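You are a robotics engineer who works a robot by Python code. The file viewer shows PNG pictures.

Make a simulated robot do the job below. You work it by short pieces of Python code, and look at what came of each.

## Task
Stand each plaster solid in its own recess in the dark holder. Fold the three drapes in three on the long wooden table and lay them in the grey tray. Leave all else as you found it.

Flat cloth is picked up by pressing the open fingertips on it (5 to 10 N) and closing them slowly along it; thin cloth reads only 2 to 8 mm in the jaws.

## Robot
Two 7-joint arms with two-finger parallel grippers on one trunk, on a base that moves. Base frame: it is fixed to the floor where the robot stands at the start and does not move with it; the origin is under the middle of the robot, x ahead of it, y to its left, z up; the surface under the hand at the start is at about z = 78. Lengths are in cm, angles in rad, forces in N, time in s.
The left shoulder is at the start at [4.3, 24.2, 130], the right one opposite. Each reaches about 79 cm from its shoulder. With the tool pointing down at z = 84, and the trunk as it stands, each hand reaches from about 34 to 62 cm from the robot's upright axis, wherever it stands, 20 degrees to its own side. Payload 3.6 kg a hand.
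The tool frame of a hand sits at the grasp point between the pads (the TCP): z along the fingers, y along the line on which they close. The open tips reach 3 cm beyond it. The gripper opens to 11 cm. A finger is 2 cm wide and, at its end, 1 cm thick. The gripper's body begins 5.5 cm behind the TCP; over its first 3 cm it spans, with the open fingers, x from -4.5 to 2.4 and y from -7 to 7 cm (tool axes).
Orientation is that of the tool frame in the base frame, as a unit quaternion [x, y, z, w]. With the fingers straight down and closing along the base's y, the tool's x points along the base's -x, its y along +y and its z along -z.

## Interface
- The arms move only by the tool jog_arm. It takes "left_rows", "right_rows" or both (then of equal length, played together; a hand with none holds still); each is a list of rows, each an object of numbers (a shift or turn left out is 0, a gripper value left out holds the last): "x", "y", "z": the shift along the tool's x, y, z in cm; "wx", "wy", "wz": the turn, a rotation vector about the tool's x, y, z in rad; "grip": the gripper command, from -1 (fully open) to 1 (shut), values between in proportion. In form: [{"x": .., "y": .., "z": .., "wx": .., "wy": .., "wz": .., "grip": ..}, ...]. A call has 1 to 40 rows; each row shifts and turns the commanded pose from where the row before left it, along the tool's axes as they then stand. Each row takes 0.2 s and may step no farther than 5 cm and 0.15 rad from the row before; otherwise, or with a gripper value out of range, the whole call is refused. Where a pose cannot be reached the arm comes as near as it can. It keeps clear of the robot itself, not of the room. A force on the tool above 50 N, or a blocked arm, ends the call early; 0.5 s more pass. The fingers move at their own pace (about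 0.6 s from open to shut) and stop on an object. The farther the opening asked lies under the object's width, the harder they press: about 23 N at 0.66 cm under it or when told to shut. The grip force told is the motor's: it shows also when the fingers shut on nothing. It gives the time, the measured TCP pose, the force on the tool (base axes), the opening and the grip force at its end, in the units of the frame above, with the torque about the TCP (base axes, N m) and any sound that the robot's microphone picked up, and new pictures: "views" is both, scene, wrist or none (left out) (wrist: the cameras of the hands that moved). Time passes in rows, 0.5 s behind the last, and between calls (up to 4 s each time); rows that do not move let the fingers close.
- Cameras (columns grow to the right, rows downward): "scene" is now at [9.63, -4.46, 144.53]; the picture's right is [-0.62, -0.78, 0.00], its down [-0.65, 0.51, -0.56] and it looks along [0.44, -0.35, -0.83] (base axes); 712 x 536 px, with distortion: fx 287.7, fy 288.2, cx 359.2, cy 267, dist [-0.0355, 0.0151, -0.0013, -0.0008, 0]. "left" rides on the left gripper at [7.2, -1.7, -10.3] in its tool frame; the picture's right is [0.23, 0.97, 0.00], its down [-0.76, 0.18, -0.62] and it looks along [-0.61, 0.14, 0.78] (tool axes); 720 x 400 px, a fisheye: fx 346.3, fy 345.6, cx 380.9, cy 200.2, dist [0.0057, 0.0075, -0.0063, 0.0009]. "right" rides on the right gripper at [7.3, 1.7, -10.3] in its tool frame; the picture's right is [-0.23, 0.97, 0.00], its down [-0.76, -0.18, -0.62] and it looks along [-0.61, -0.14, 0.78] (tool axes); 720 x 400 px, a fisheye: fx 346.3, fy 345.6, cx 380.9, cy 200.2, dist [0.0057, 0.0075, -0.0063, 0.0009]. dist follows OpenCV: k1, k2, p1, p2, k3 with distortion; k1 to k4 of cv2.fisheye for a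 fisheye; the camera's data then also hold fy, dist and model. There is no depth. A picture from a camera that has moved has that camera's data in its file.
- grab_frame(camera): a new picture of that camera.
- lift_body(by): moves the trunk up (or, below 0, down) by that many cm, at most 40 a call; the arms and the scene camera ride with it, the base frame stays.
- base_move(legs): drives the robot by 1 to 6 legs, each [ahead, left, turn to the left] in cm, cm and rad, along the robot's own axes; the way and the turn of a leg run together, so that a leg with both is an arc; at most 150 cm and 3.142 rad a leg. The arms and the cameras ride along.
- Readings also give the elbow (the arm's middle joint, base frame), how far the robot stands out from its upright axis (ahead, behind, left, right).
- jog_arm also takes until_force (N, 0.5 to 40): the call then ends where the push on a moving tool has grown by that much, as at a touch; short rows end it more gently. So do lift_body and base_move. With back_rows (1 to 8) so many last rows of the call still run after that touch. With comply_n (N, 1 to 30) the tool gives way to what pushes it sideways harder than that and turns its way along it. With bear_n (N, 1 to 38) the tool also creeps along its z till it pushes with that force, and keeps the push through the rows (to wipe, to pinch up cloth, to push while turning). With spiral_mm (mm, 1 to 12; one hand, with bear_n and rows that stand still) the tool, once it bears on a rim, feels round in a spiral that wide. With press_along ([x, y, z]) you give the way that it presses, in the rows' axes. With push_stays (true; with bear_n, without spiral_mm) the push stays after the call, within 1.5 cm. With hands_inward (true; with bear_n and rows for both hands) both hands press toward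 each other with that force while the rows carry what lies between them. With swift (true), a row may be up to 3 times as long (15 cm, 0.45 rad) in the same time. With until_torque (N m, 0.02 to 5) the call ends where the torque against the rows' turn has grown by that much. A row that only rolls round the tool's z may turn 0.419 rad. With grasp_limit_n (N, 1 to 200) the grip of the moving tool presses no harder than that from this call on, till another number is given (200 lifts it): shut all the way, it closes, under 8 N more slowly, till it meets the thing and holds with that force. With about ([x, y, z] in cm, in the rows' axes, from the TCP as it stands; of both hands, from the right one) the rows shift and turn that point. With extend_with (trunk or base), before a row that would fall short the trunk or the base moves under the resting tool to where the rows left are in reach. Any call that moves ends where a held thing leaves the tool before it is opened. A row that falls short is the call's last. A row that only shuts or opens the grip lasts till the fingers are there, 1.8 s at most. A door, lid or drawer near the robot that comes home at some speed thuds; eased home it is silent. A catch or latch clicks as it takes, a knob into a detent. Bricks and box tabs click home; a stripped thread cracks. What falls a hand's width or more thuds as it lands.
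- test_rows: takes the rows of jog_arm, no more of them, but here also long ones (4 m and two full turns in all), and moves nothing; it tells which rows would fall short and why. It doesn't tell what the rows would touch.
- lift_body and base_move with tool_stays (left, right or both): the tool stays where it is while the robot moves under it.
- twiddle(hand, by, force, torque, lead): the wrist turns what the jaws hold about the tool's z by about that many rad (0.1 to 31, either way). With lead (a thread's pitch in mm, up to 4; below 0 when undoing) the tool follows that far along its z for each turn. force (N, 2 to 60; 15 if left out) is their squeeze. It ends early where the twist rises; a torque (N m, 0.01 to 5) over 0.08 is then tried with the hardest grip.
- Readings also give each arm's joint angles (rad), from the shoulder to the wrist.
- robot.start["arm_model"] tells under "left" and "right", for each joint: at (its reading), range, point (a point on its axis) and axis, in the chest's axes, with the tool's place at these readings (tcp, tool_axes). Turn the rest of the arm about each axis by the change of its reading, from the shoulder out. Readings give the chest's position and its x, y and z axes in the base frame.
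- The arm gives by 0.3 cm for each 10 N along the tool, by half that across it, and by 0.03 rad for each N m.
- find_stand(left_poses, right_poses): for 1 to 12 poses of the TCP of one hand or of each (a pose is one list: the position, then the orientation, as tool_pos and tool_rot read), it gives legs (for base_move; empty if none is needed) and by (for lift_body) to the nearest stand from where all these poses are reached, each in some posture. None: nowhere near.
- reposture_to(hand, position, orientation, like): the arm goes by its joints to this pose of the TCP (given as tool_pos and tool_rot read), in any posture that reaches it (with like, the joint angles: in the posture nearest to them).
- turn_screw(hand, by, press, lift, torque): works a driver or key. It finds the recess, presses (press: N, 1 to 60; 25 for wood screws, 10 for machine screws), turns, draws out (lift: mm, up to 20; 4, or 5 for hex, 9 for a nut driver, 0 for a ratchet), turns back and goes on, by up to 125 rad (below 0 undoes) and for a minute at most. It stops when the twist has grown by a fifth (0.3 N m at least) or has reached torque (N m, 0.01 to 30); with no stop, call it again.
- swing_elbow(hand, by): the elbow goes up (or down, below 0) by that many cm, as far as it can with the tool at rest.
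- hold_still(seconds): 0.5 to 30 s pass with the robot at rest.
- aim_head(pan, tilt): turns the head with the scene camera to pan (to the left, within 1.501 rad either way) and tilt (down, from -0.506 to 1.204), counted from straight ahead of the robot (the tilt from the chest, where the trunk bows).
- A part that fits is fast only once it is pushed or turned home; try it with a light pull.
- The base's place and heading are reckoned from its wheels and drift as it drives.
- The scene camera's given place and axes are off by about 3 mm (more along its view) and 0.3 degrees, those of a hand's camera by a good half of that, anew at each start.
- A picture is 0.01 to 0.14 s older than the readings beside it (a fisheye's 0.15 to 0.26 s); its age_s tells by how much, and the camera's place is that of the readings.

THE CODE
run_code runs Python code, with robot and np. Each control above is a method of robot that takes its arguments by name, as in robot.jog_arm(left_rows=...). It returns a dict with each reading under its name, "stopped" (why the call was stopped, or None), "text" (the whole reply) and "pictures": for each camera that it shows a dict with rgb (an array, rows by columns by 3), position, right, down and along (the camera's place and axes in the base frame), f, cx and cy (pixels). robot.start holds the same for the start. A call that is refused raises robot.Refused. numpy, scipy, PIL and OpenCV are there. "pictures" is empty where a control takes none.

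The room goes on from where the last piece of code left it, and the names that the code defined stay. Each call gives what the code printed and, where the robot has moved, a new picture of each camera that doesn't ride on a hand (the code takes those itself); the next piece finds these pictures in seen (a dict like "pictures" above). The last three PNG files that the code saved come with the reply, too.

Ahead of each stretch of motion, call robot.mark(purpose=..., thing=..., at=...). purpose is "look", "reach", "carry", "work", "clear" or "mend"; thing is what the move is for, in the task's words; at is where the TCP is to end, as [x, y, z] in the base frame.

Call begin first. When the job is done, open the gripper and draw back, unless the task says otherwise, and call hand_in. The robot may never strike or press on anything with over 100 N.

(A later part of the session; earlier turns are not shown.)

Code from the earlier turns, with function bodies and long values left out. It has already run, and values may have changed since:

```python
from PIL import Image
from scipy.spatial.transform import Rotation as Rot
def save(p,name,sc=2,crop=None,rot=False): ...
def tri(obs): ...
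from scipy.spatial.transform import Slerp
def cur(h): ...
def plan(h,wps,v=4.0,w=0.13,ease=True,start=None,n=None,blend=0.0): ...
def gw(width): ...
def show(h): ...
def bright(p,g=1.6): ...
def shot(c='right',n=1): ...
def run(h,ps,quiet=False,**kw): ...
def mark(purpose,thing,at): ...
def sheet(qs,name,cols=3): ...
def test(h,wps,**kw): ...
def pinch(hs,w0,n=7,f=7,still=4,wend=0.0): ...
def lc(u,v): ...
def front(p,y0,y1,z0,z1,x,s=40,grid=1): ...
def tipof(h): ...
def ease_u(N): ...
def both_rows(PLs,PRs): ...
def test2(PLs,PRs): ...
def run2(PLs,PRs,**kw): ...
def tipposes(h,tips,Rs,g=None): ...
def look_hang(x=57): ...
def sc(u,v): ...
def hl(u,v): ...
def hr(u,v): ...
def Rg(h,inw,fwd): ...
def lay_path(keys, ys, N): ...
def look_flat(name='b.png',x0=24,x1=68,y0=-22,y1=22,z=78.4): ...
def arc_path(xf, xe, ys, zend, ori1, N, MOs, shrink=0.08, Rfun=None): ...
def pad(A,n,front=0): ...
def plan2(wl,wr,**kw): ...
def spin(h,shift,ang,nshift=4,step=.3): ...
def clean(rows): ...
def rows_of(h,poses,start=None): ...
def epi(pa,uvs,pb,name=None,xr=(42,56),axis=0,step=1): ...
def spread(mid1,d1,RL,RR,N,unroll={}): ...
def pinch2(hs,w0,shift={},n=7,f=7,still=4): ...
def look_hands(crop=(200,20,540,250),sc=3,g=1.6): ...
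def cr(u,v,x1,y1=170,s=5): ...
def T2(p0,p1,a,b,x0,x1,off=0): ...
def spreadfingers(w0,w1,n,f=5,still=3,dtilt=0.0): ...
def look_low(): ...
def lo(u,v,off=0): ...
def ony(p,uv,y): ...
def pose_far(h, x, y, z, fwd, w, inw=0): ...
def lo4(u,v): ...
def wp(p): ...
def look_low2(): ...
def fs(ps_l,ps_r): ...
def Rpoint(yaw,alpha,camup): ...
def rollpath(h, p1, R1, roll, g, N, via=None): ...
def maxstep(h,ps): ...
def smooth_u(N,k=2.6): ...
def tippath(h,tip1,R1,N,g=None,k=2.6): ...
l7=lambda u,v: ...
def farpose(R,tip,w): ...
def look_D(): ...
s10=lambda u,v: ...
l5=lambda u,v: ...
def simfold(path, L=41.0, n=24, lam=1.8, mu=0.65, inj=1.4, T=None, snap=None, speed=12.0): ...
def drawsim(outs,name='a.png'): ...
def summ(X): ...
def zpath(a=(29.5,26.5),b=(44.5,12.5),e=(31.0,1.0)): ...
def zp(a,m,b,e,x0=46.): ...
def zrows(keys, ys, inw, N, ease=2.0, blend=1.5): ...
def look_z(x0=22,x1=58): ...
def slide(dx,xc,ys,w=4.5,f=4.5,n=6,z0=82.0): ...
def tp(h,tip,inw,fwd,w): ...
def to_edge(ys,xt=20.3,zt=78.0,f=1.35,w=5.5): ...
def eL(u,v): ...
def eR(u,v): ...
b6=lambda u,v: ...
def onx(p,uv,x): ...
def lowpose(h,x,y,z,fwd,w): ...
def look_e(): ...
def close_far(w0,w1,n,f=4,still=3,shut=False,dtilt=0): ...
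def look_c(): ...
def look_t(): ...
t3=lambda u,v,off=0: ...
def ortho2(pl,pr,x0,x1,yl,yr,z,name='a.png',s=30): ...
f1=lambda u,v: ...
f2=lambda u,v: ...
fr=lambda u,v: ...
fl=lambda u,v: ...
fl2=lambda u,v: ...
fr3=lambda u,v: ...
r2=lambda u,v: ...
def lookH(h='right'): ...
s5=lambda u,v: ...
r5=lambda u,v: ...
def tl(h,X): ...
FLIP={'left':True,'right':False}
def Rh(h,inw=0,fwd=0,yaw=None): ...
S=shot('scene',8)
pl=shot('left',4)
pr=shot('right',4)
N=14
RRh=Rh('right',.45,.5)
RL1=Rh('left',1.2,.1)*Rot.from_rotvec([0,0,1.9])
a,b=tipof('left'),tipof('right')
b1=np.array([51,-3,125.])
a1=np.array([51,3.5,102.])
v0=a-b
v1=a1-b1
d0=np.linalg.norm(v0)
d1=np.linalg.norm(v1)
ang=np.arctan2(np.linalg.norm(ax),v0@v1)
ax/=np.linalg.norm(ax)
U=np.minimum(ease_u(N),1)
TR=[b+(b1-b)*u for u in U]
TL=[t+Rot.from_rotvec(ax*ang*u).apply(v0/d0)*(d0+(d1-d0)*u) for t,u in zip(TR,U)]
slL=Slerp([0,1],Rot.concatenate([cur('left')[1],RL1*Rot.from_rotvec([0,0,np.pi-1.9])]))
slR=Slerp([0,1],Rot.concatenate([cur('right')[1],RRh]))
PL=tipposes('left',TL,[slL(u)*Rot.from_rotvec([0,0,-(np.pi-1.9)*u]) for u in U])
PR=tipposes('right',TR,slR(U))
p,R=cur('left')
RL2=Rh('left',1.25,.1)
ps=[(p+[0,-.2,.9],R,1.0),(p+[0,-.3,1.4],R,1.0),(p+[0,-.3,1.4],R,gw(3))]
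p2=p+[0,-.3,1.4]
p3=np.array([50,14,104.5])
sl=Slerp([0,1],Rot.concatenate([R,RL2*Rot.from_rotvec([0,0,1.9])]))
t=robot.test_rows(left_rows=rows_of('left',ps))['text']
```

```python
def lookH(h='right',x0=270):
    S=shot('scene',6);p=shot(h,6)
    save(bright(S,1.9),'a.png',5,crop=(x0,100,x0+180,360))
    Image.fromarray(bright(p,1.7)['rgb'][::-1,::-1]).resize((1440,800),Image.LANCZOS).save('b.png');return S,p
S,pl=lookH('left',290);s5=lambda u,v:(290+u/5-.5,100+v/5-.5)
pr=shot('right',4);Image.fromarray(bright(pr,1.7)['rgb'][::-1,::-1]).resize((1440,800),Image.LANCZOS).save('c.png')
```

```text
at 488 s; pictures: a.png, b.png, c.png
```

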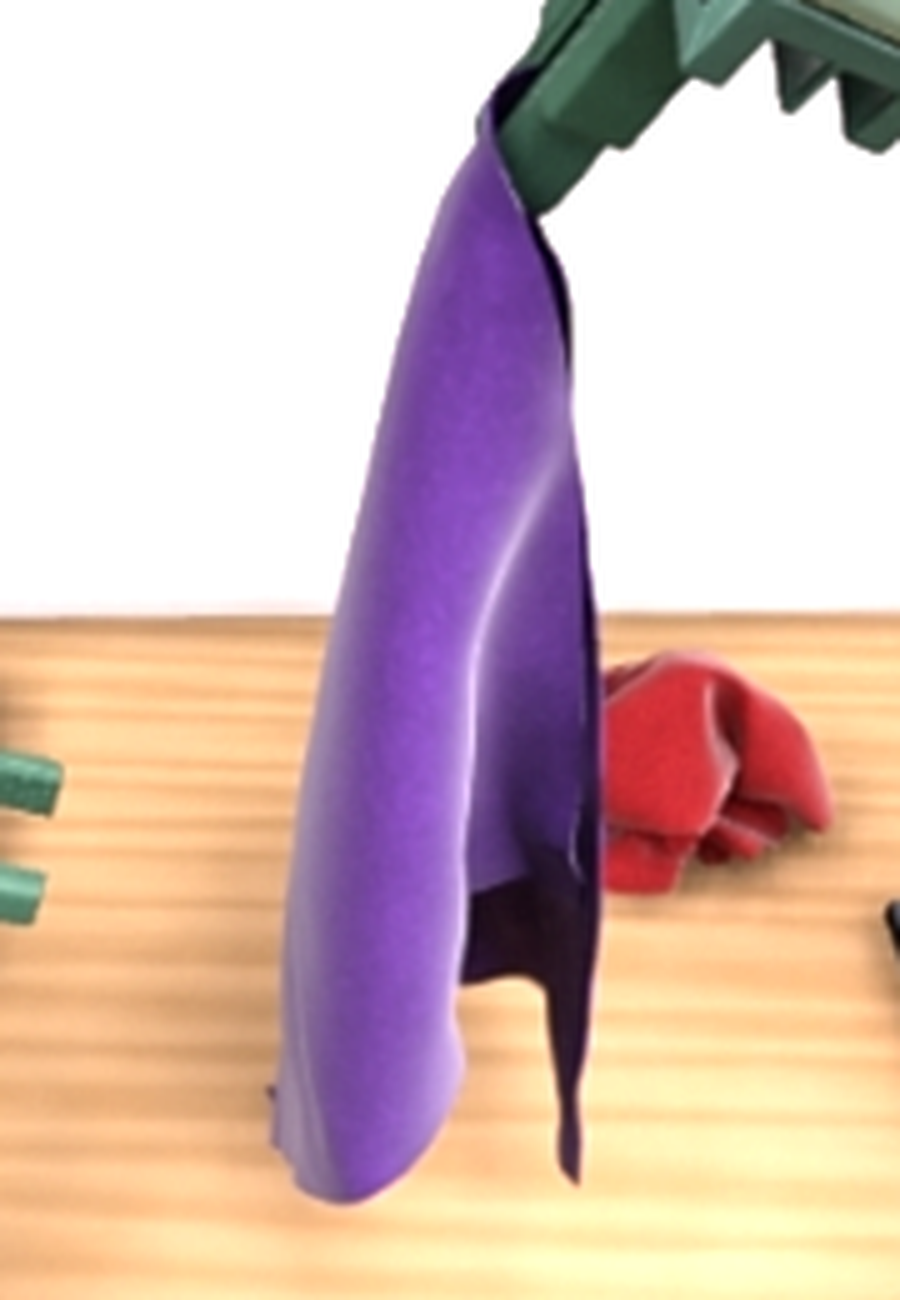

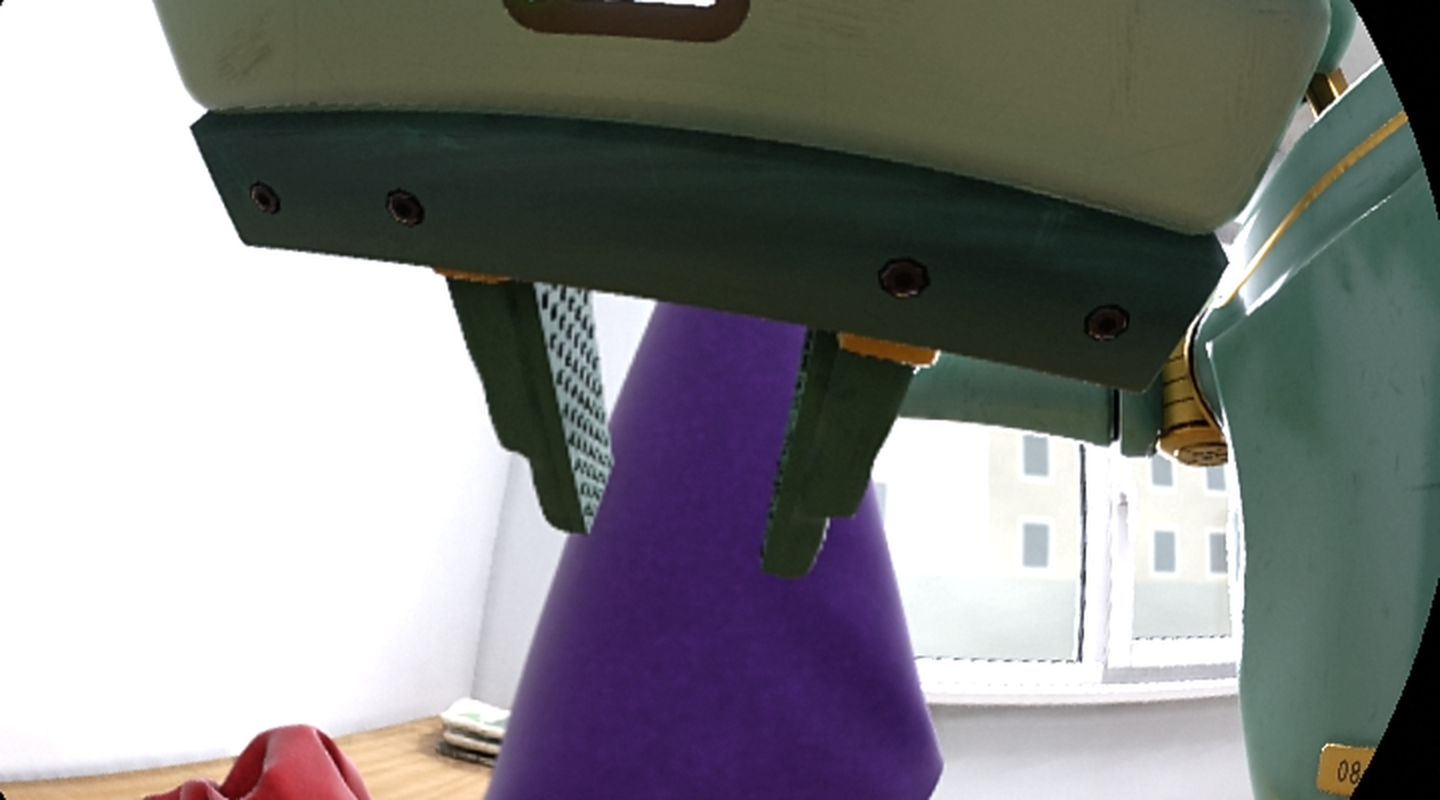

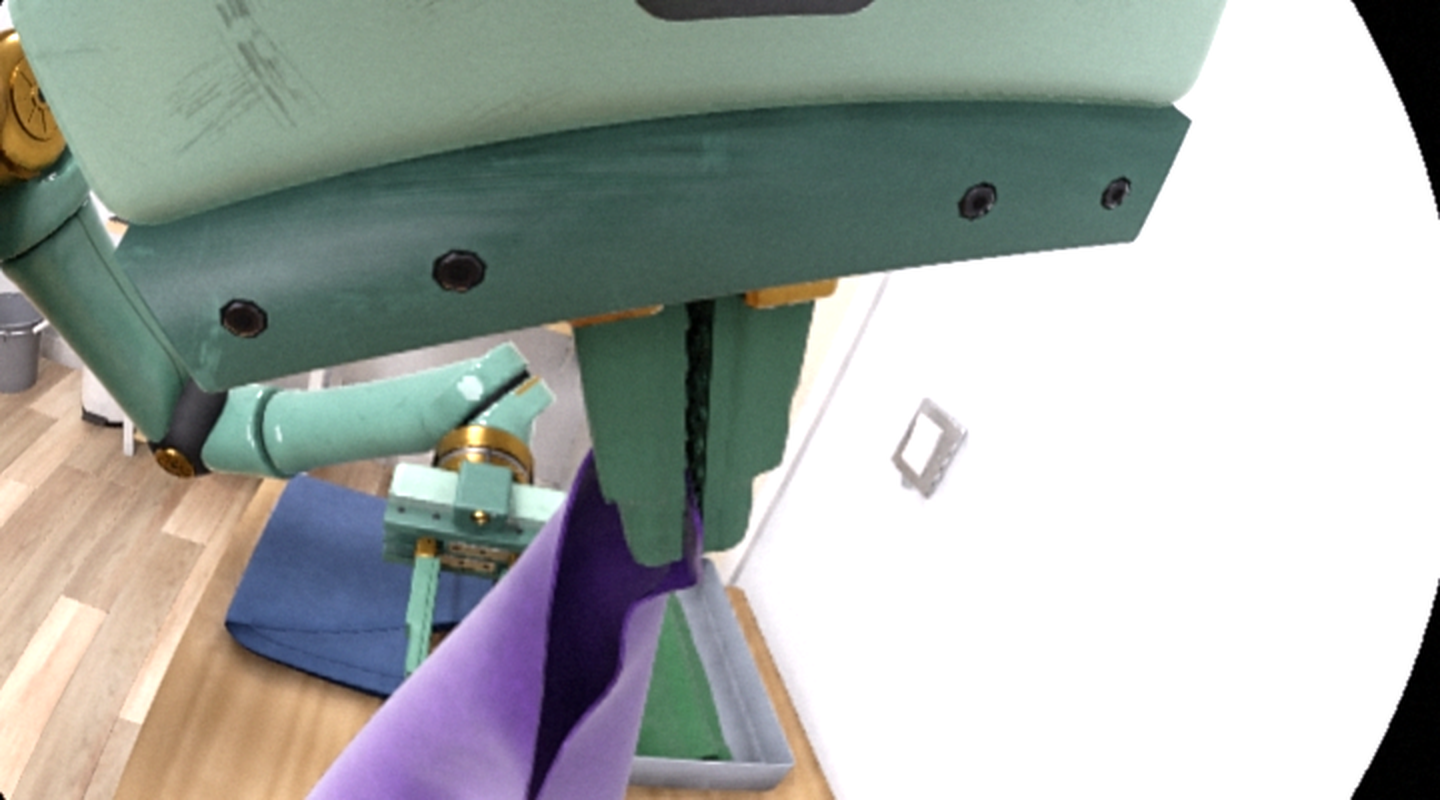

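```python
S=shot('scene',16);save(bright(S,3.5),'a.png',14,crop=(365,190,425,300))
ap=np.array([50.5,-3,126.3])
for nm,uv in(('A',s5(578,880)),('valley',s5(515,850)),('hem',s5(470,893)),('C',s5(577,1185)),('front',s5(345,1203)),('frontR',s5(462,1070))):
    print(nm,[(x,onx(S,uv,x)[1:].round(1).tolist(),round(float(np.linalg.norm(onx(S,uv,x)-ap)),1)) for x in(43,45,47,49,51,53)])
```

```text
A [(43, [-4.8, 109.1], 18.9), (45, [-5.3, 106.9], 20.3), (47, [-5.8, 104.7], 22.0), (49, [-6.3, 102.5], 24.0), (51, [-6.7, 100.3], 26.2), (53, [-7.2, 98.2], 28.6)]
valley [(43, [-3.0, 110.3], 17.7), (45, [-3.4, 108.2], 18.9), (47, [-3.7, 106.1], 20.5), (49, [-4.0, 104.0], 22.4), (51, [-4.4, 101.9], 24.5), (53, [-4.7, 99.8], 26.7)]
hem [(43, [-1.9, 108.6], 19.3), (45, [-2.2, 106.4], 20.7), (47, [-2.4, 104.1], 22.5), (49, [-2.7, 101.9], 24.4), (51, [-3.0, 99.7], 26.6), (53, [-3.2, 97.4], 29.0)]
C [(43, [-6.6, 93.3], 34.1), (45, [-7.3, 89.9], 37.1), (47, [-7.9, 86.5], 40.3), (49, [-8.5, 83.1], 43.6), (51, [-9.1, 79.7], 47.0), (53, [-9.7, 76.3], 50.5)]
front [(43, [1.5, 92.1], 35.3), (45, [1.5, 88.6], 38.4), (47, [1.5, 85.1], 41.6), (49, [1.5, 81.6], 44.9), (51, [1.5, 78.2], 48.4), (53, [1.5, 74.7], 51.9)]
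frontR [(43, [-2.2, 100.2], 27.1), (45, [-2.5, 97.4], 29.4), (47, [-2.7, 94.5], 32.0), (49, [-3.0, 91.7], 34.7), (51, [-3.3, 88.8], 37.5), (53, [-3.6, 85.9], 40.4)]
at 488 s; pictures: a.png
```

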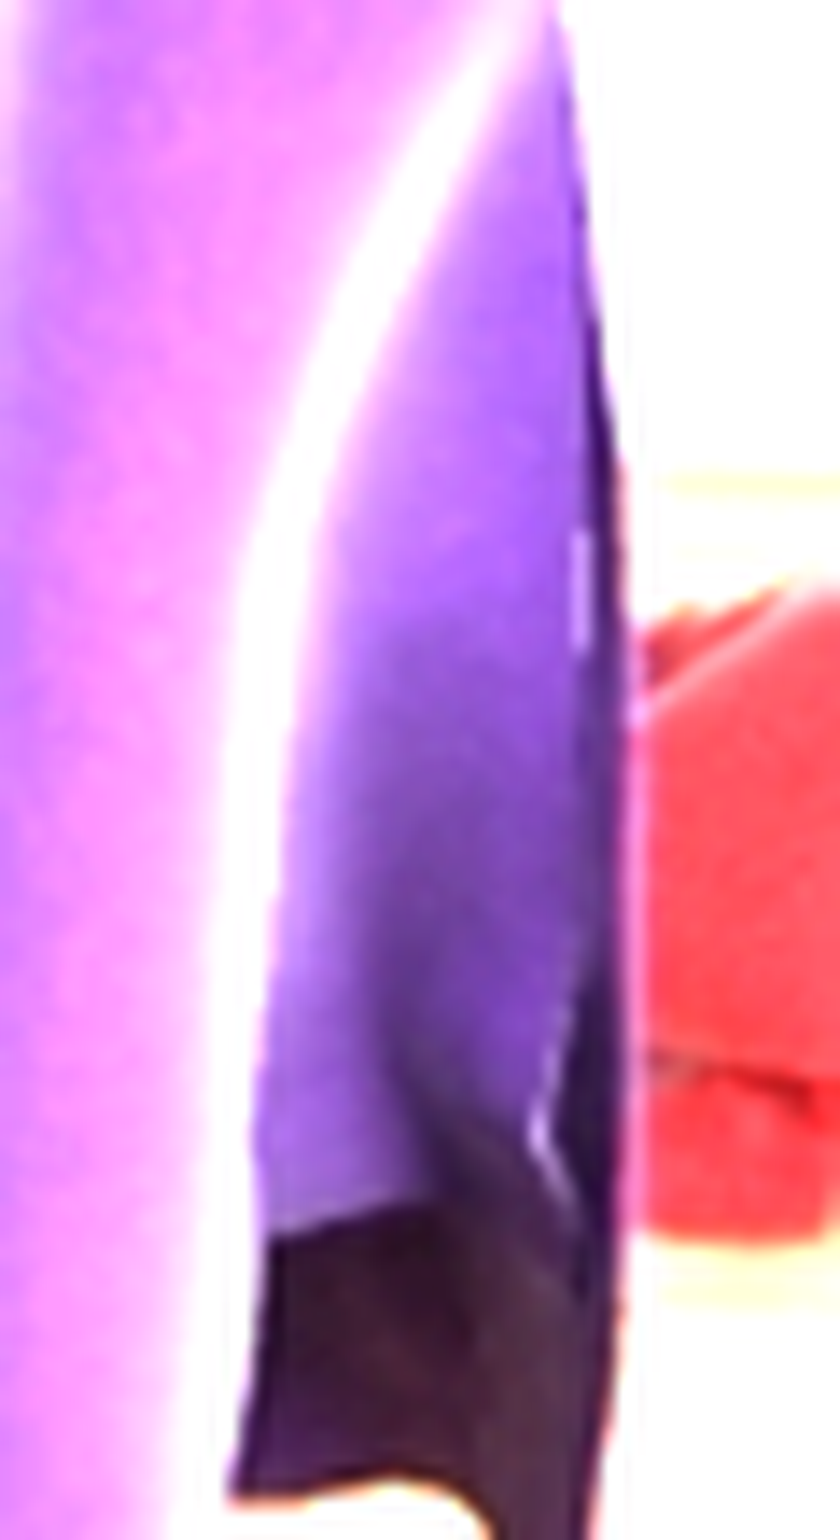

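```python
for tip in([54,-6,125],[58,-14,125],[62,-20,125]):
    for inw,fwd in((0,.6),(-.35,.6),(-.35,.9),(-.7,.6),(-.7,.9)):
        ps=tippath('right',tip,Rh('right',inw,fwd),12)
        t=robot.test_rows(right_rows=rows_of('right',ps))['text'];print(tip,inw,fwd,t[:230])
```

```text
[54, -6, 125] 0 0.6 every row is in reach
[54, -6, 125] -0.35 0.6 every row is in reach
[54, -6, 125] -0.35 0.9 every row is in reach
[54, -6, 125] -0.7 0.6 every row is in reach
[54, -6, 125] -0.7 0.9 every row is in reach
[58, -14, 125] 0 0.6 every row is in reach
[58, -14, 125] -0.35 0.6 every row is in reach
[58, -14, 125] -0.35 0.9 every row is in reach
[58, -14, 125] -0.7 0.6 every row is in reach
[58, -14, 125] -0.7 0.9 every row is in reach
[62, -20, 125] 0 0.6 every row is in reach
[62, -20, 125] -0.35 0.6 every row is in reach
[62, -20, 125] -0.35 0.9 every row is in reach
[62, -20, 125] -0.7 0.6 every row is in reach
[62, -20, 125] -0.7 0.9 every row is in reach
at 488 s; pictures: scene
```

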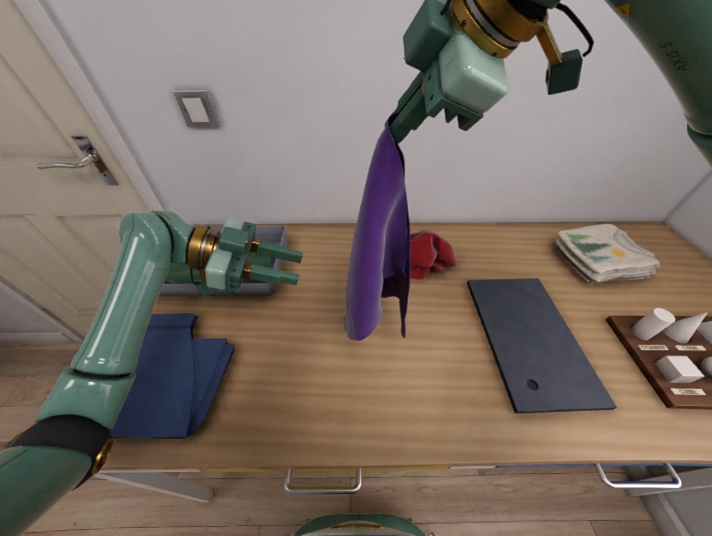

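```python
for fwd in(.3,.4,.5,.6):
    ps=tippath('right',[55,-7,125],Rh('right',-.65,fwd),11)
    t=robot.test_rows(right_rows=rows_of('right',ps))['text'];print(fwd,t[:200],maxstep('right',ps))
    if 'every row' in t: break
mark('work','purple drape',ps[-1][0]);run('right',ps)
```

```text
0.3 every row is in reach (np.float64(0.11997653260598311), np.float64(0.5650722486088732))
t 490.8 stop None right pos [54.29, -5.21, 127.28] rot [-0.6286, 0.6957, -0.3248, -0.1242] F [1.02, -0.07, 0.1] T [0.04, 0.1, -0.08] w 0.21 gf 18.8 q [2.395, -0.099, -2.019, 1.098, 2.805, -2.489, 0.415] elb [32.6, -17.05, 141.11] chest [6.44, 1.51, 122.25]
  >> right joints allow a turn about the tool's z of: [2.793, -3.665]
at 491 s; pictures: scene
```

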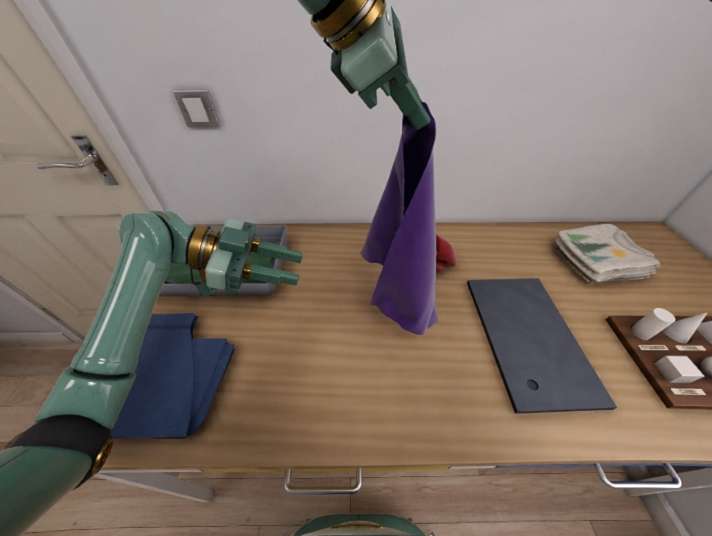

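```python
S,pl=lookH('left',310);s5=lambda u,v:(310+u/5-.5,100+v/5-.5)
```

```text
at 492 s; pictures: a.png, b.png
```

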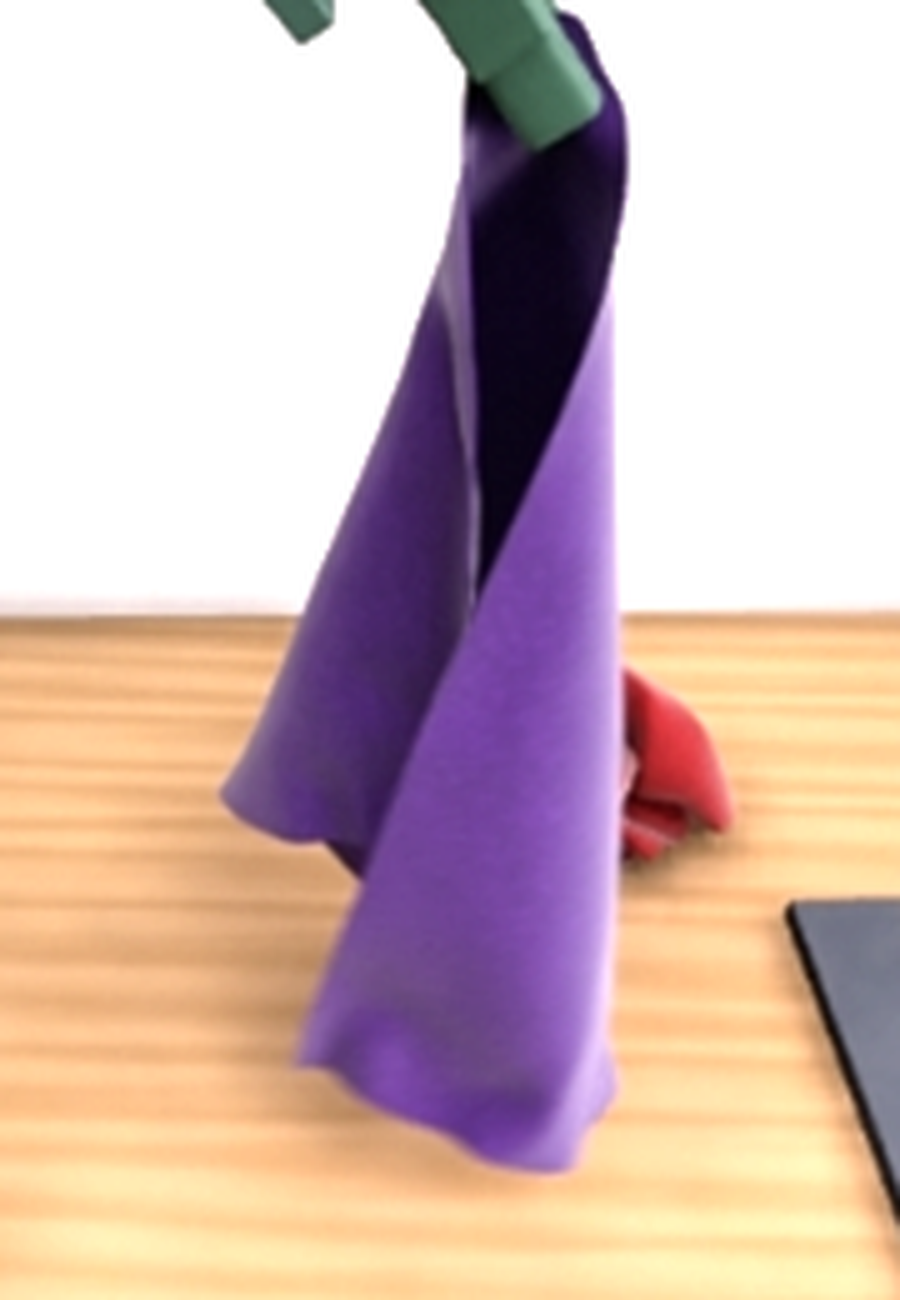

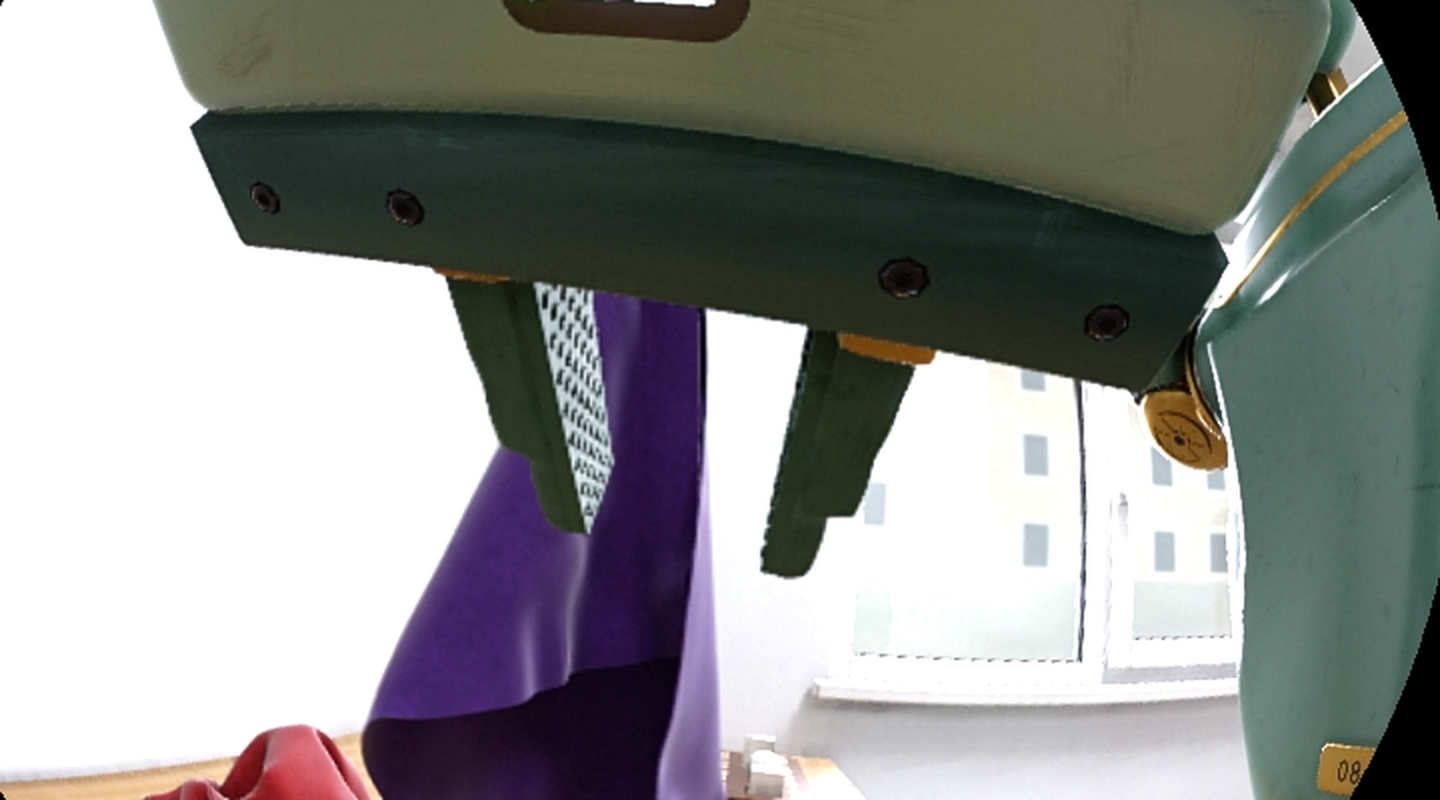

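```python
t0=tipof('right');K=np.array([t0,[55,-3,118],[55,4,112.5],[55,13,111.5]]);d=np.r_[0,np.cumsum(np.linalg.norm(np.diff(K,axis=0),axis=1))]
N=13;U=smooth_u(N,2.5)
tips=[]
for u in U:
    s=u*d[-1];b=min(2,s,d[-1]-s);tips.append([np.interp(np.linspace(s-b,s+b,7),d,K[:,i]).mean() for i in range(3)])
sl=Slerp([0,1],Rot.concatenate([cur('right')[1],Rh('right',-.2,.3)]));PR=tipposes('right',tips,sl(U))
PL=plan('left',[([52,24,97],Rh('left',1.15,.1)),([54,25,90],Rh('left',1.1,.05))],n=N,blend=1)
print(maxstep('right',PR),maxstep('left',PL))
if test2(PL,PR):
    mark('work','purple drape',PR[-1][0]);run2(PL,PR)
    S=shot('scene',5);pl=shot('left',4);save(bright(S,1.9),'a.png',5,crop=(240,150,450,370))
    Image.fromarray(bright(pl,2.2)['rgb'][::-1,::-1]).resize((1440,800),Image.LANCZOS).save('b.png')
```

```text
(np.float64(0.03978833833024368), np.float64(2.1807736130461746)) (np.float64(0.016403275845208884), np.float64(1.7047672301399548))
13 rows: every row is in reach
t 497.9 stop None left pos [54.03, 24.97, 89.97] rot [0.6136, 0.5908, -0.3545, 0.3857] F [0.15, -0.38, -0.3] T [-0.02, 0.03, -0.03] w 3.64 gf 0.1 q [0.634, 0.45, -0.14, 1.154, 2.238, -2.016, -0.908] elb [24.88, 38.81, 98.89] chest [6.42, 1.49, 122.25]
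t 497.9 stop None right pos [54.21, 13.67, 114.32] rot [-0.6837, 0.7075, -0.1752, 0.0355] F [-0.06, -0.31, -0.2] T [0.03, -0.04, 0.01] w 0.21 gf 18.3 q [2.018, -0.405, -1.735, 0.773, 2.313, -2.026, 0.278] elb [34.51, -7.84, 130.5] chest [6.42, 1.49, 122.25]
  >> left joints allow a turn about the tool's z of: [2.443, -4.363]
  >> right joints allow a turn about the tool's z of: [2.793, -3.491]
at 498 s; pictures: scene, a.png, b.png
```

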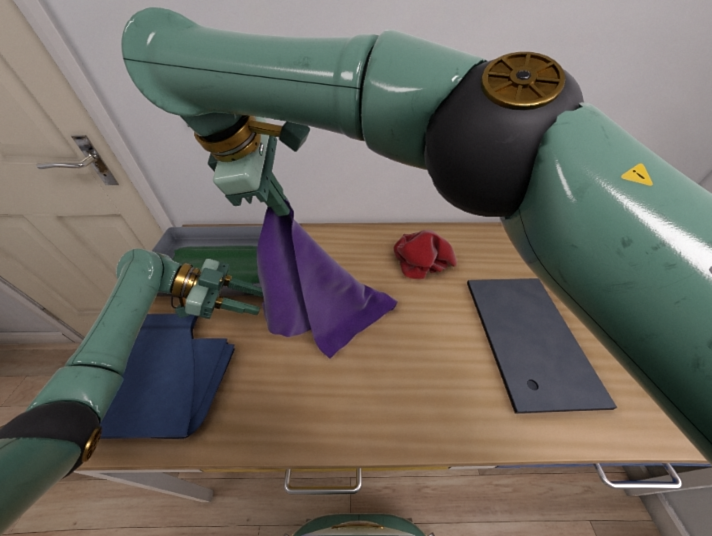

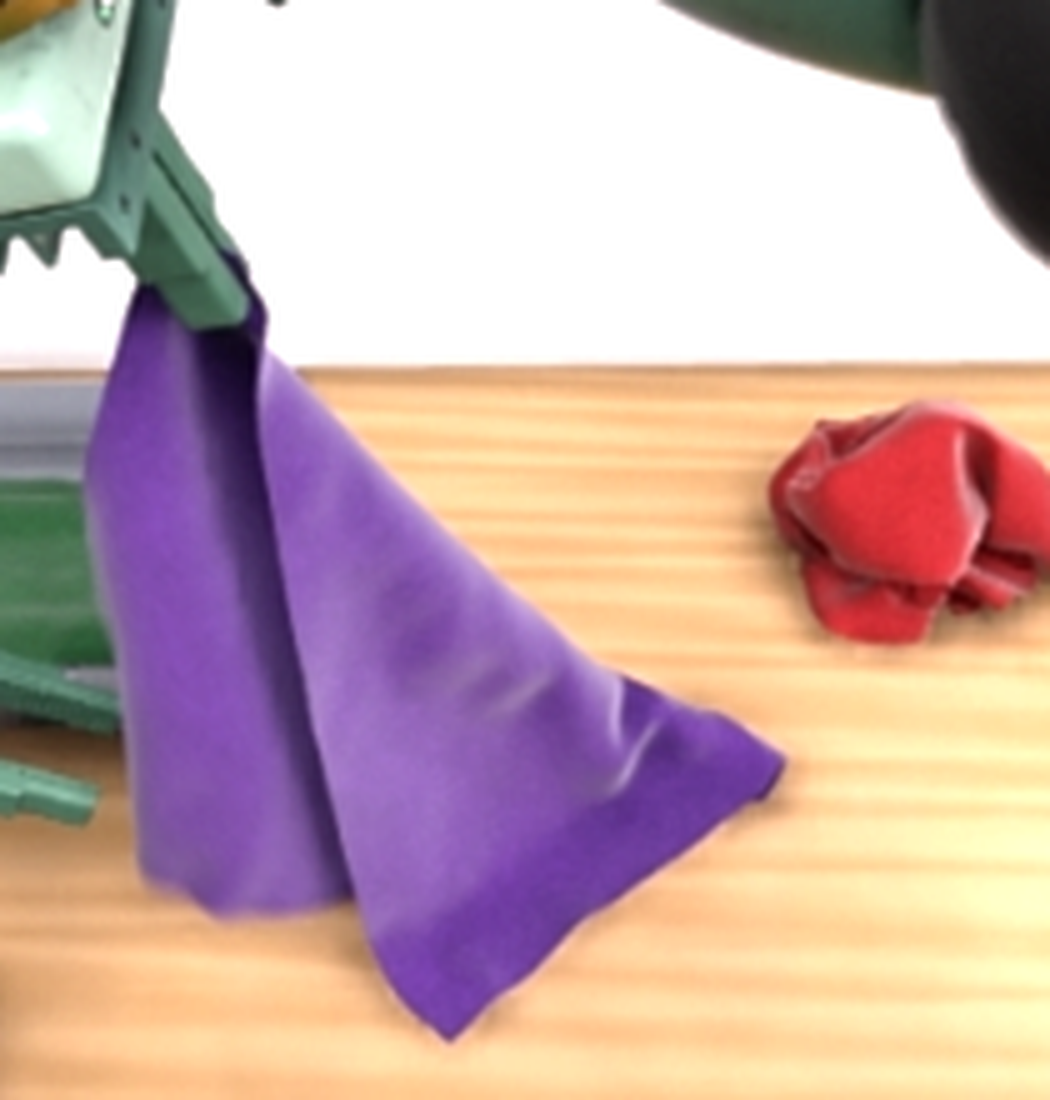

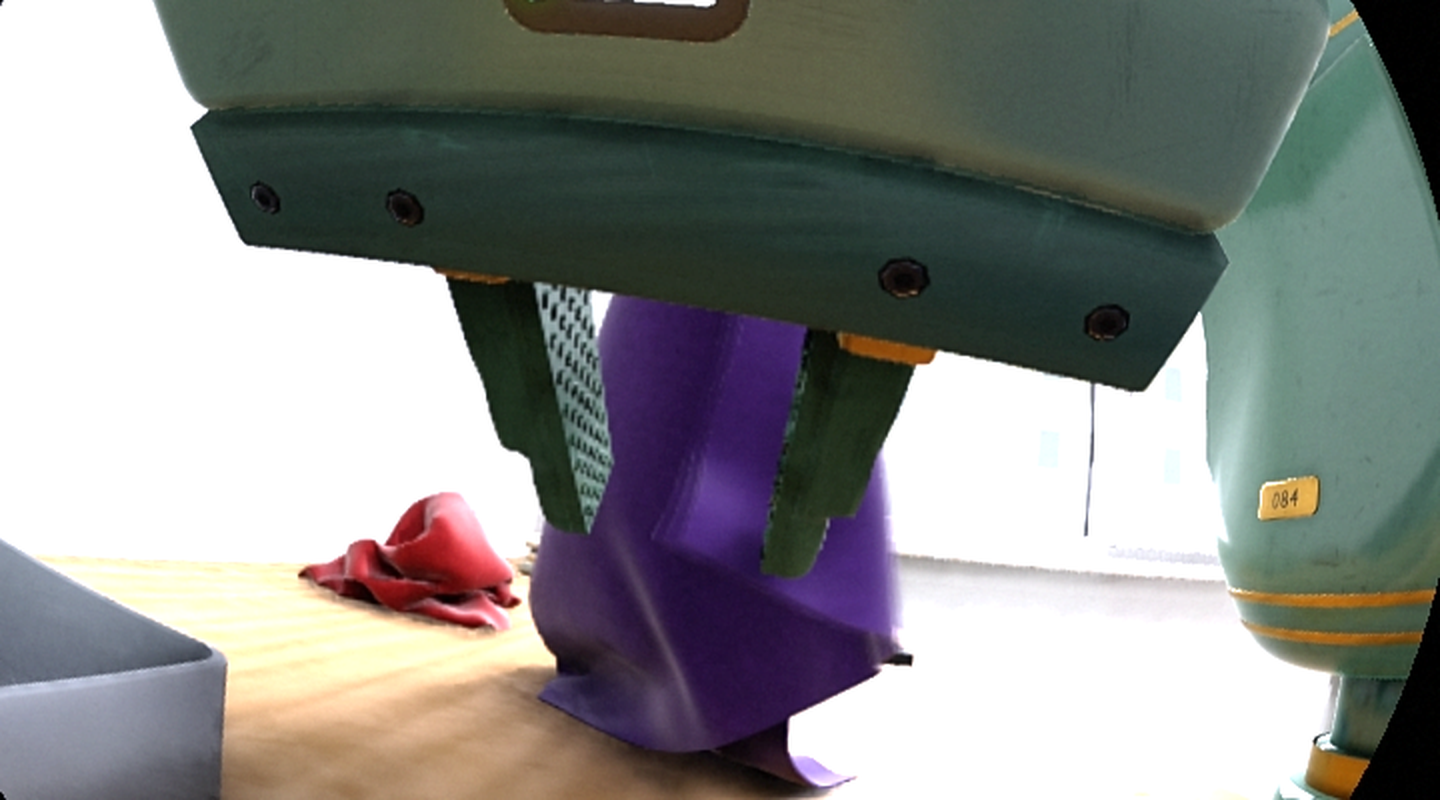

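```python
S=shot('scene',8);pl=shot('left',6);save(bright(S,2.3),'a.png',8,crop=(220,195,350,360))
Image.fromarray(bright(pl,3.2)['rgb'][0:260,240:480][::-1,::-1]).resize((1200,1300),Image.LANCZOS).save('b.png')
pr=shot('right',4);Image.fromarray(bright(pr,1.7)['rgb'][::-1,::-1]).resize((1440,800),Image.LANCZOS).save('c.png')
```

```text
at 501 s; pictures: a.png, b.png, c.png
```

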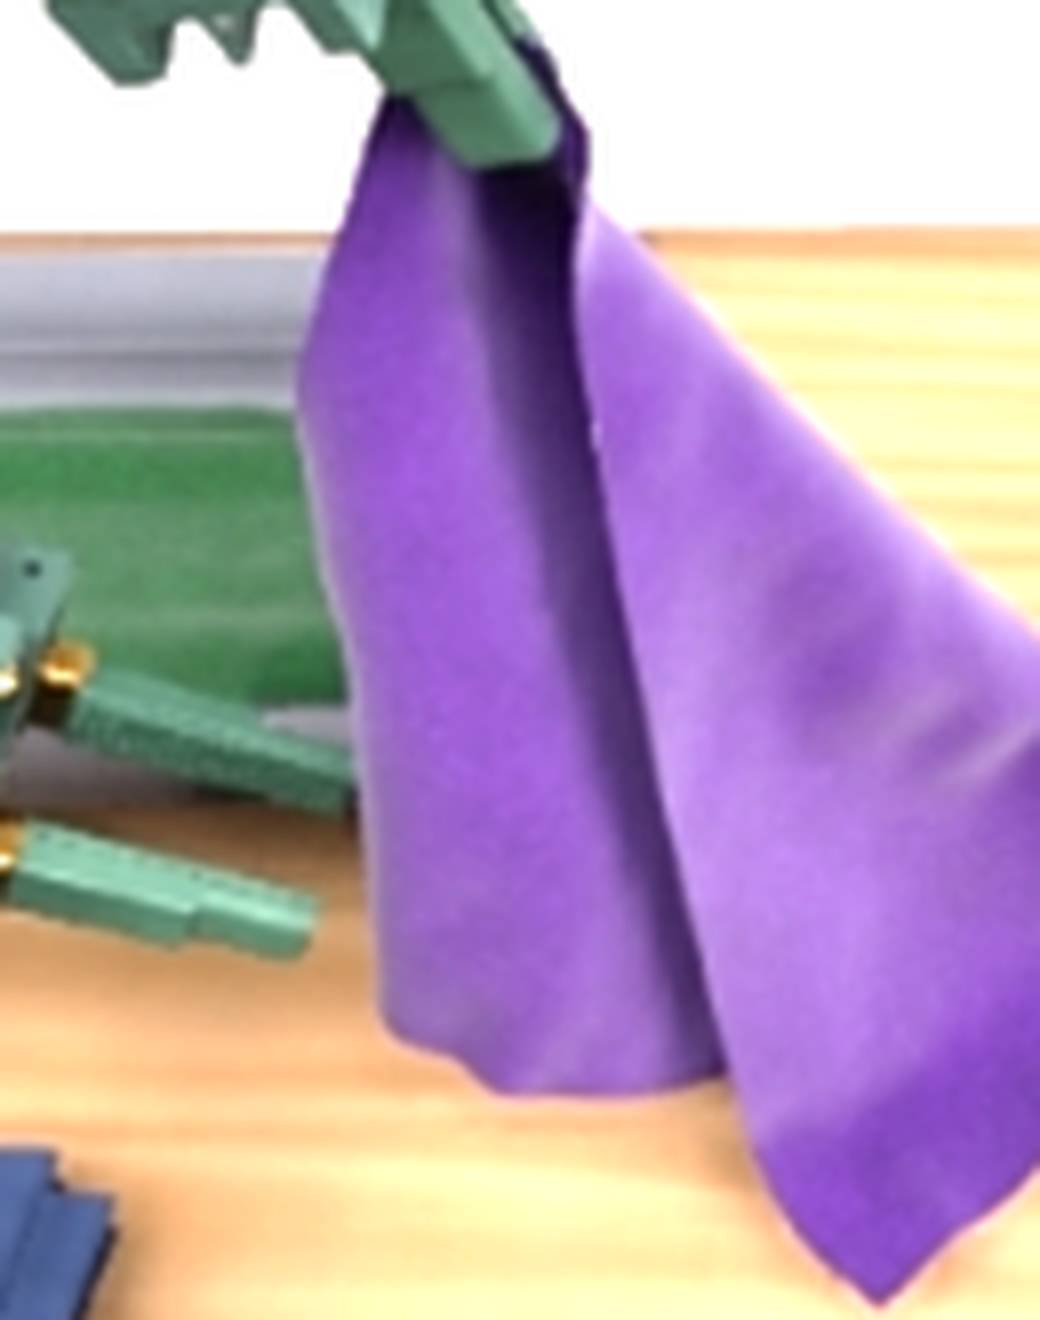

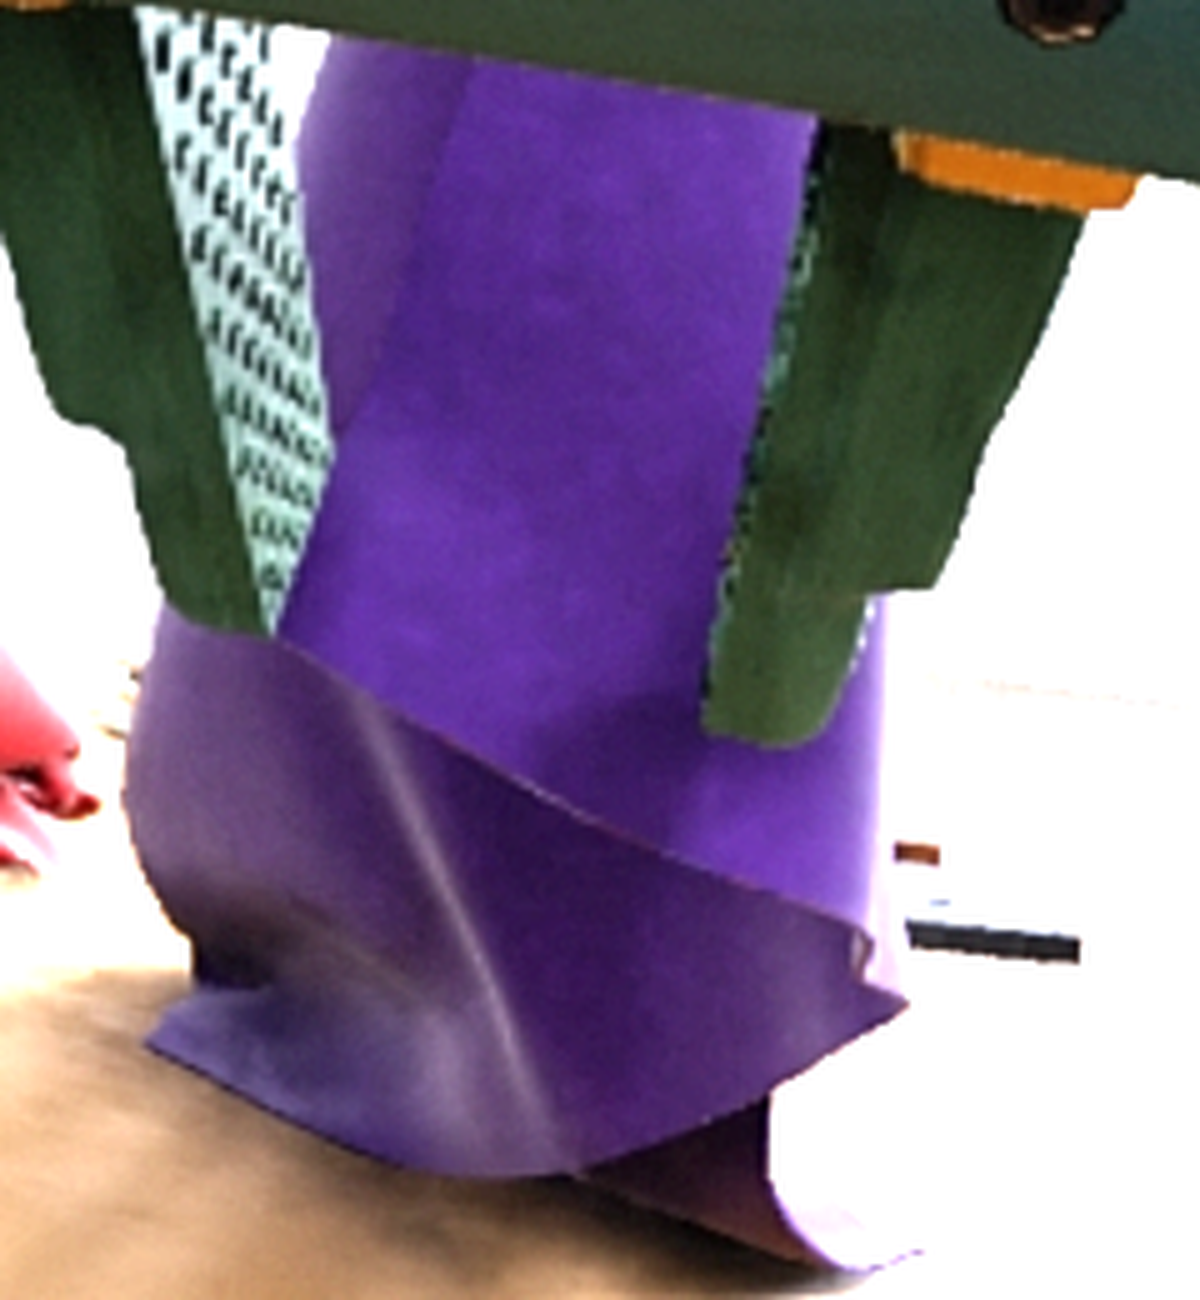

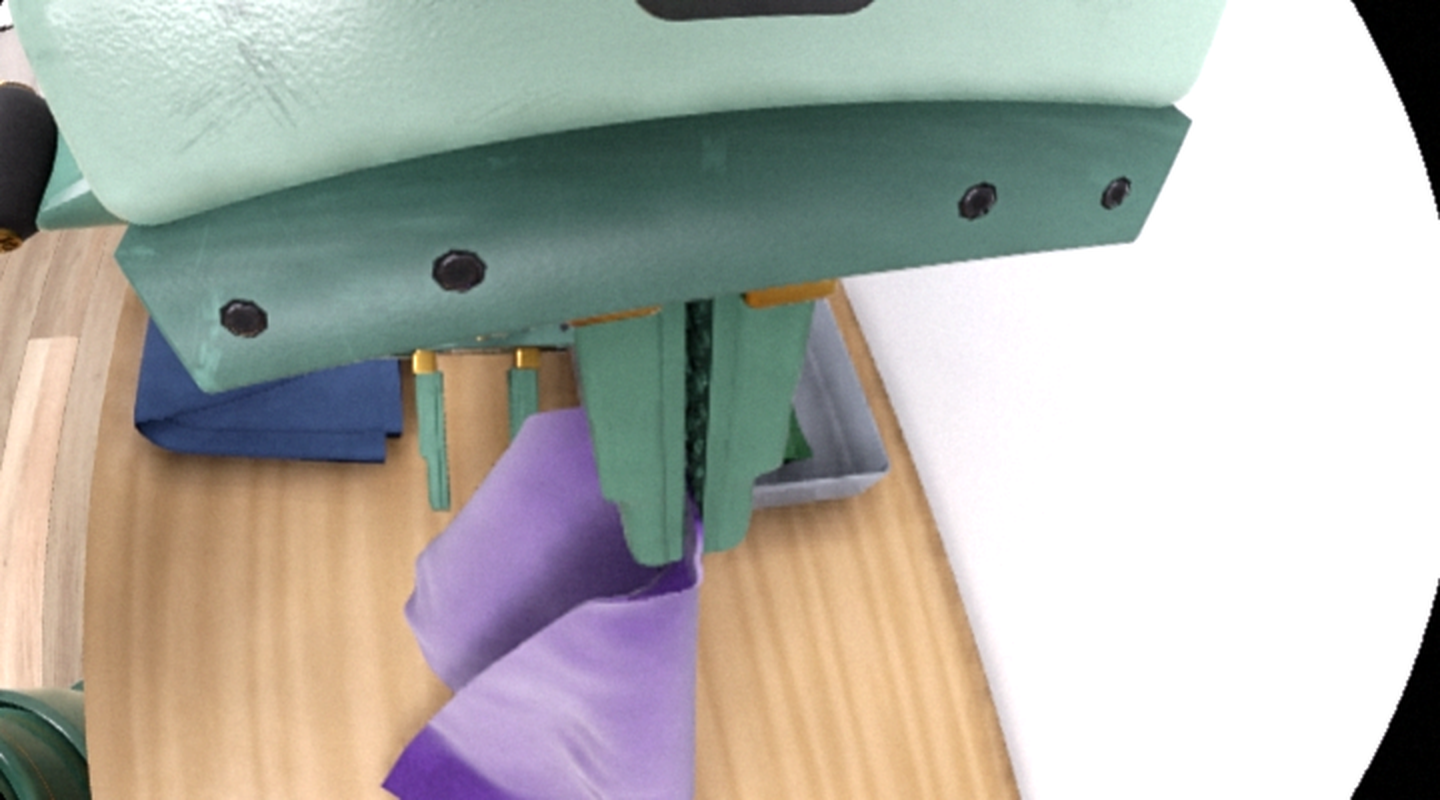

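```python
l5=lambda u,v:(480-u/5-.5,260-v/5-.5);s8=lambda u,v:(220+u/8-.5,195+v/8-.5);r2=lambda u,v:(720-u/2-.5,400-v/2-.5)
p,R=cur('right');ap=p+R.apply([-.5,0,1]);print(ap,pl['position'])
for nm,uv in(('A',(275,635)),('e1',(330,440)),('e2',(475,60)),('h1',(600,825)),('h2',(865,930)),('h3',(905,1003))):
    print(nm,[(ony(pl,l5(*uv),y).round(1).tolist(),round(float(np.linalg.norm(ony(pl,l5(*uv),y)-ap)),1)) for y in(22,20,18,16,14)])
print(tri([(pl,l5(865,930)),(S,s8(385,1022))]),tri([(pl,l5(905,1003)),(S,s8(497,1093))]))
im=epi(pl,[l5(275,635),l5(330,440),l5(475,60),l5(600,825)],bright(S,2.3),xr=(14,23),axis=1);save(im,'a.png',8,crop=(220,195,350,360))
im=epi(pl,[l5(275,635),l5(330,440),l5(475,60),l5(600,825)],bright(pr,1.7),xr=(14,23),axis=1);Image.fromarray(im[0:250,330:560][::-1,::-1]).resize((1150,1250)).save('c.png')
```

```text
[ 54.531  13.961 113.289] [52.462 37.497 88.14 ]
A [([56.0, 22.0, 87.9], 26.7), ([56.4, 20.0, 87.8], 26.2), ([56.9, 18.0, 87.8], 25.9), ([57.3, 16.0, 87.8], 25.8), ([57.8, 14.0, 87.7], 25.8)]
e1 [([55.8, 22.0, 89.7], 24.9), ([56.2, 20.0, 89.9], 24.2), ([56.6, 18.0, 90.1], 23.6), ([57.0, 16.0, 90.3], 23.2), ([57.5, 14.0, 90.5], 22.9)]
e2 [([55.0, 22.0, 93.5], 21.4), ([55.3, 20.0, 94.2], 20.0), ([55.6, 18.0, 94.9], 18.9), ([56.0, 16.0, 95.6], 17.9), ([56.3, 14.0, 96.3], 17.1)]
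h1 [([52.8, 22.0, 86.6], 27.9), ([52.9, 20.0, 86.4], 27.6), ([52.9, 18.0, 86.2], 27.4), ([52.9, 16.0, 86.0], 27.4), ([53.0, 14.0, 85.8], 27.5)]
h2 [([50.3, 22.0, 86.0], 28.8), ([50.1, 20.0, 85.7], 28.6), ([49.8, 18.0, 85.4], 28.5), ([49.5, 16.0, 85.2], 28.6), ([49.2, 14.0, 84.9], 28.9)]
h3 [([49.9, 22.0, 85.4], 29.4), ([49.5, 20.0, 85.0], 29.3), ([49.2, 18.0, 84.6], 29.4), ([48.9, 16.0, 84.3], 29.6), ([48.5, 14.0, 83.9], 30.0)]
(array([50.423, 20.845, 85.976]), [array([4.6, 3.5]), array([-0.3,  1.4])]) (array([49.273, 17.873, 84.679]), [array([1.5, 1. ]), array([-0.2,  0.5])])
at 501 s; pictures: a.png, c.png
```

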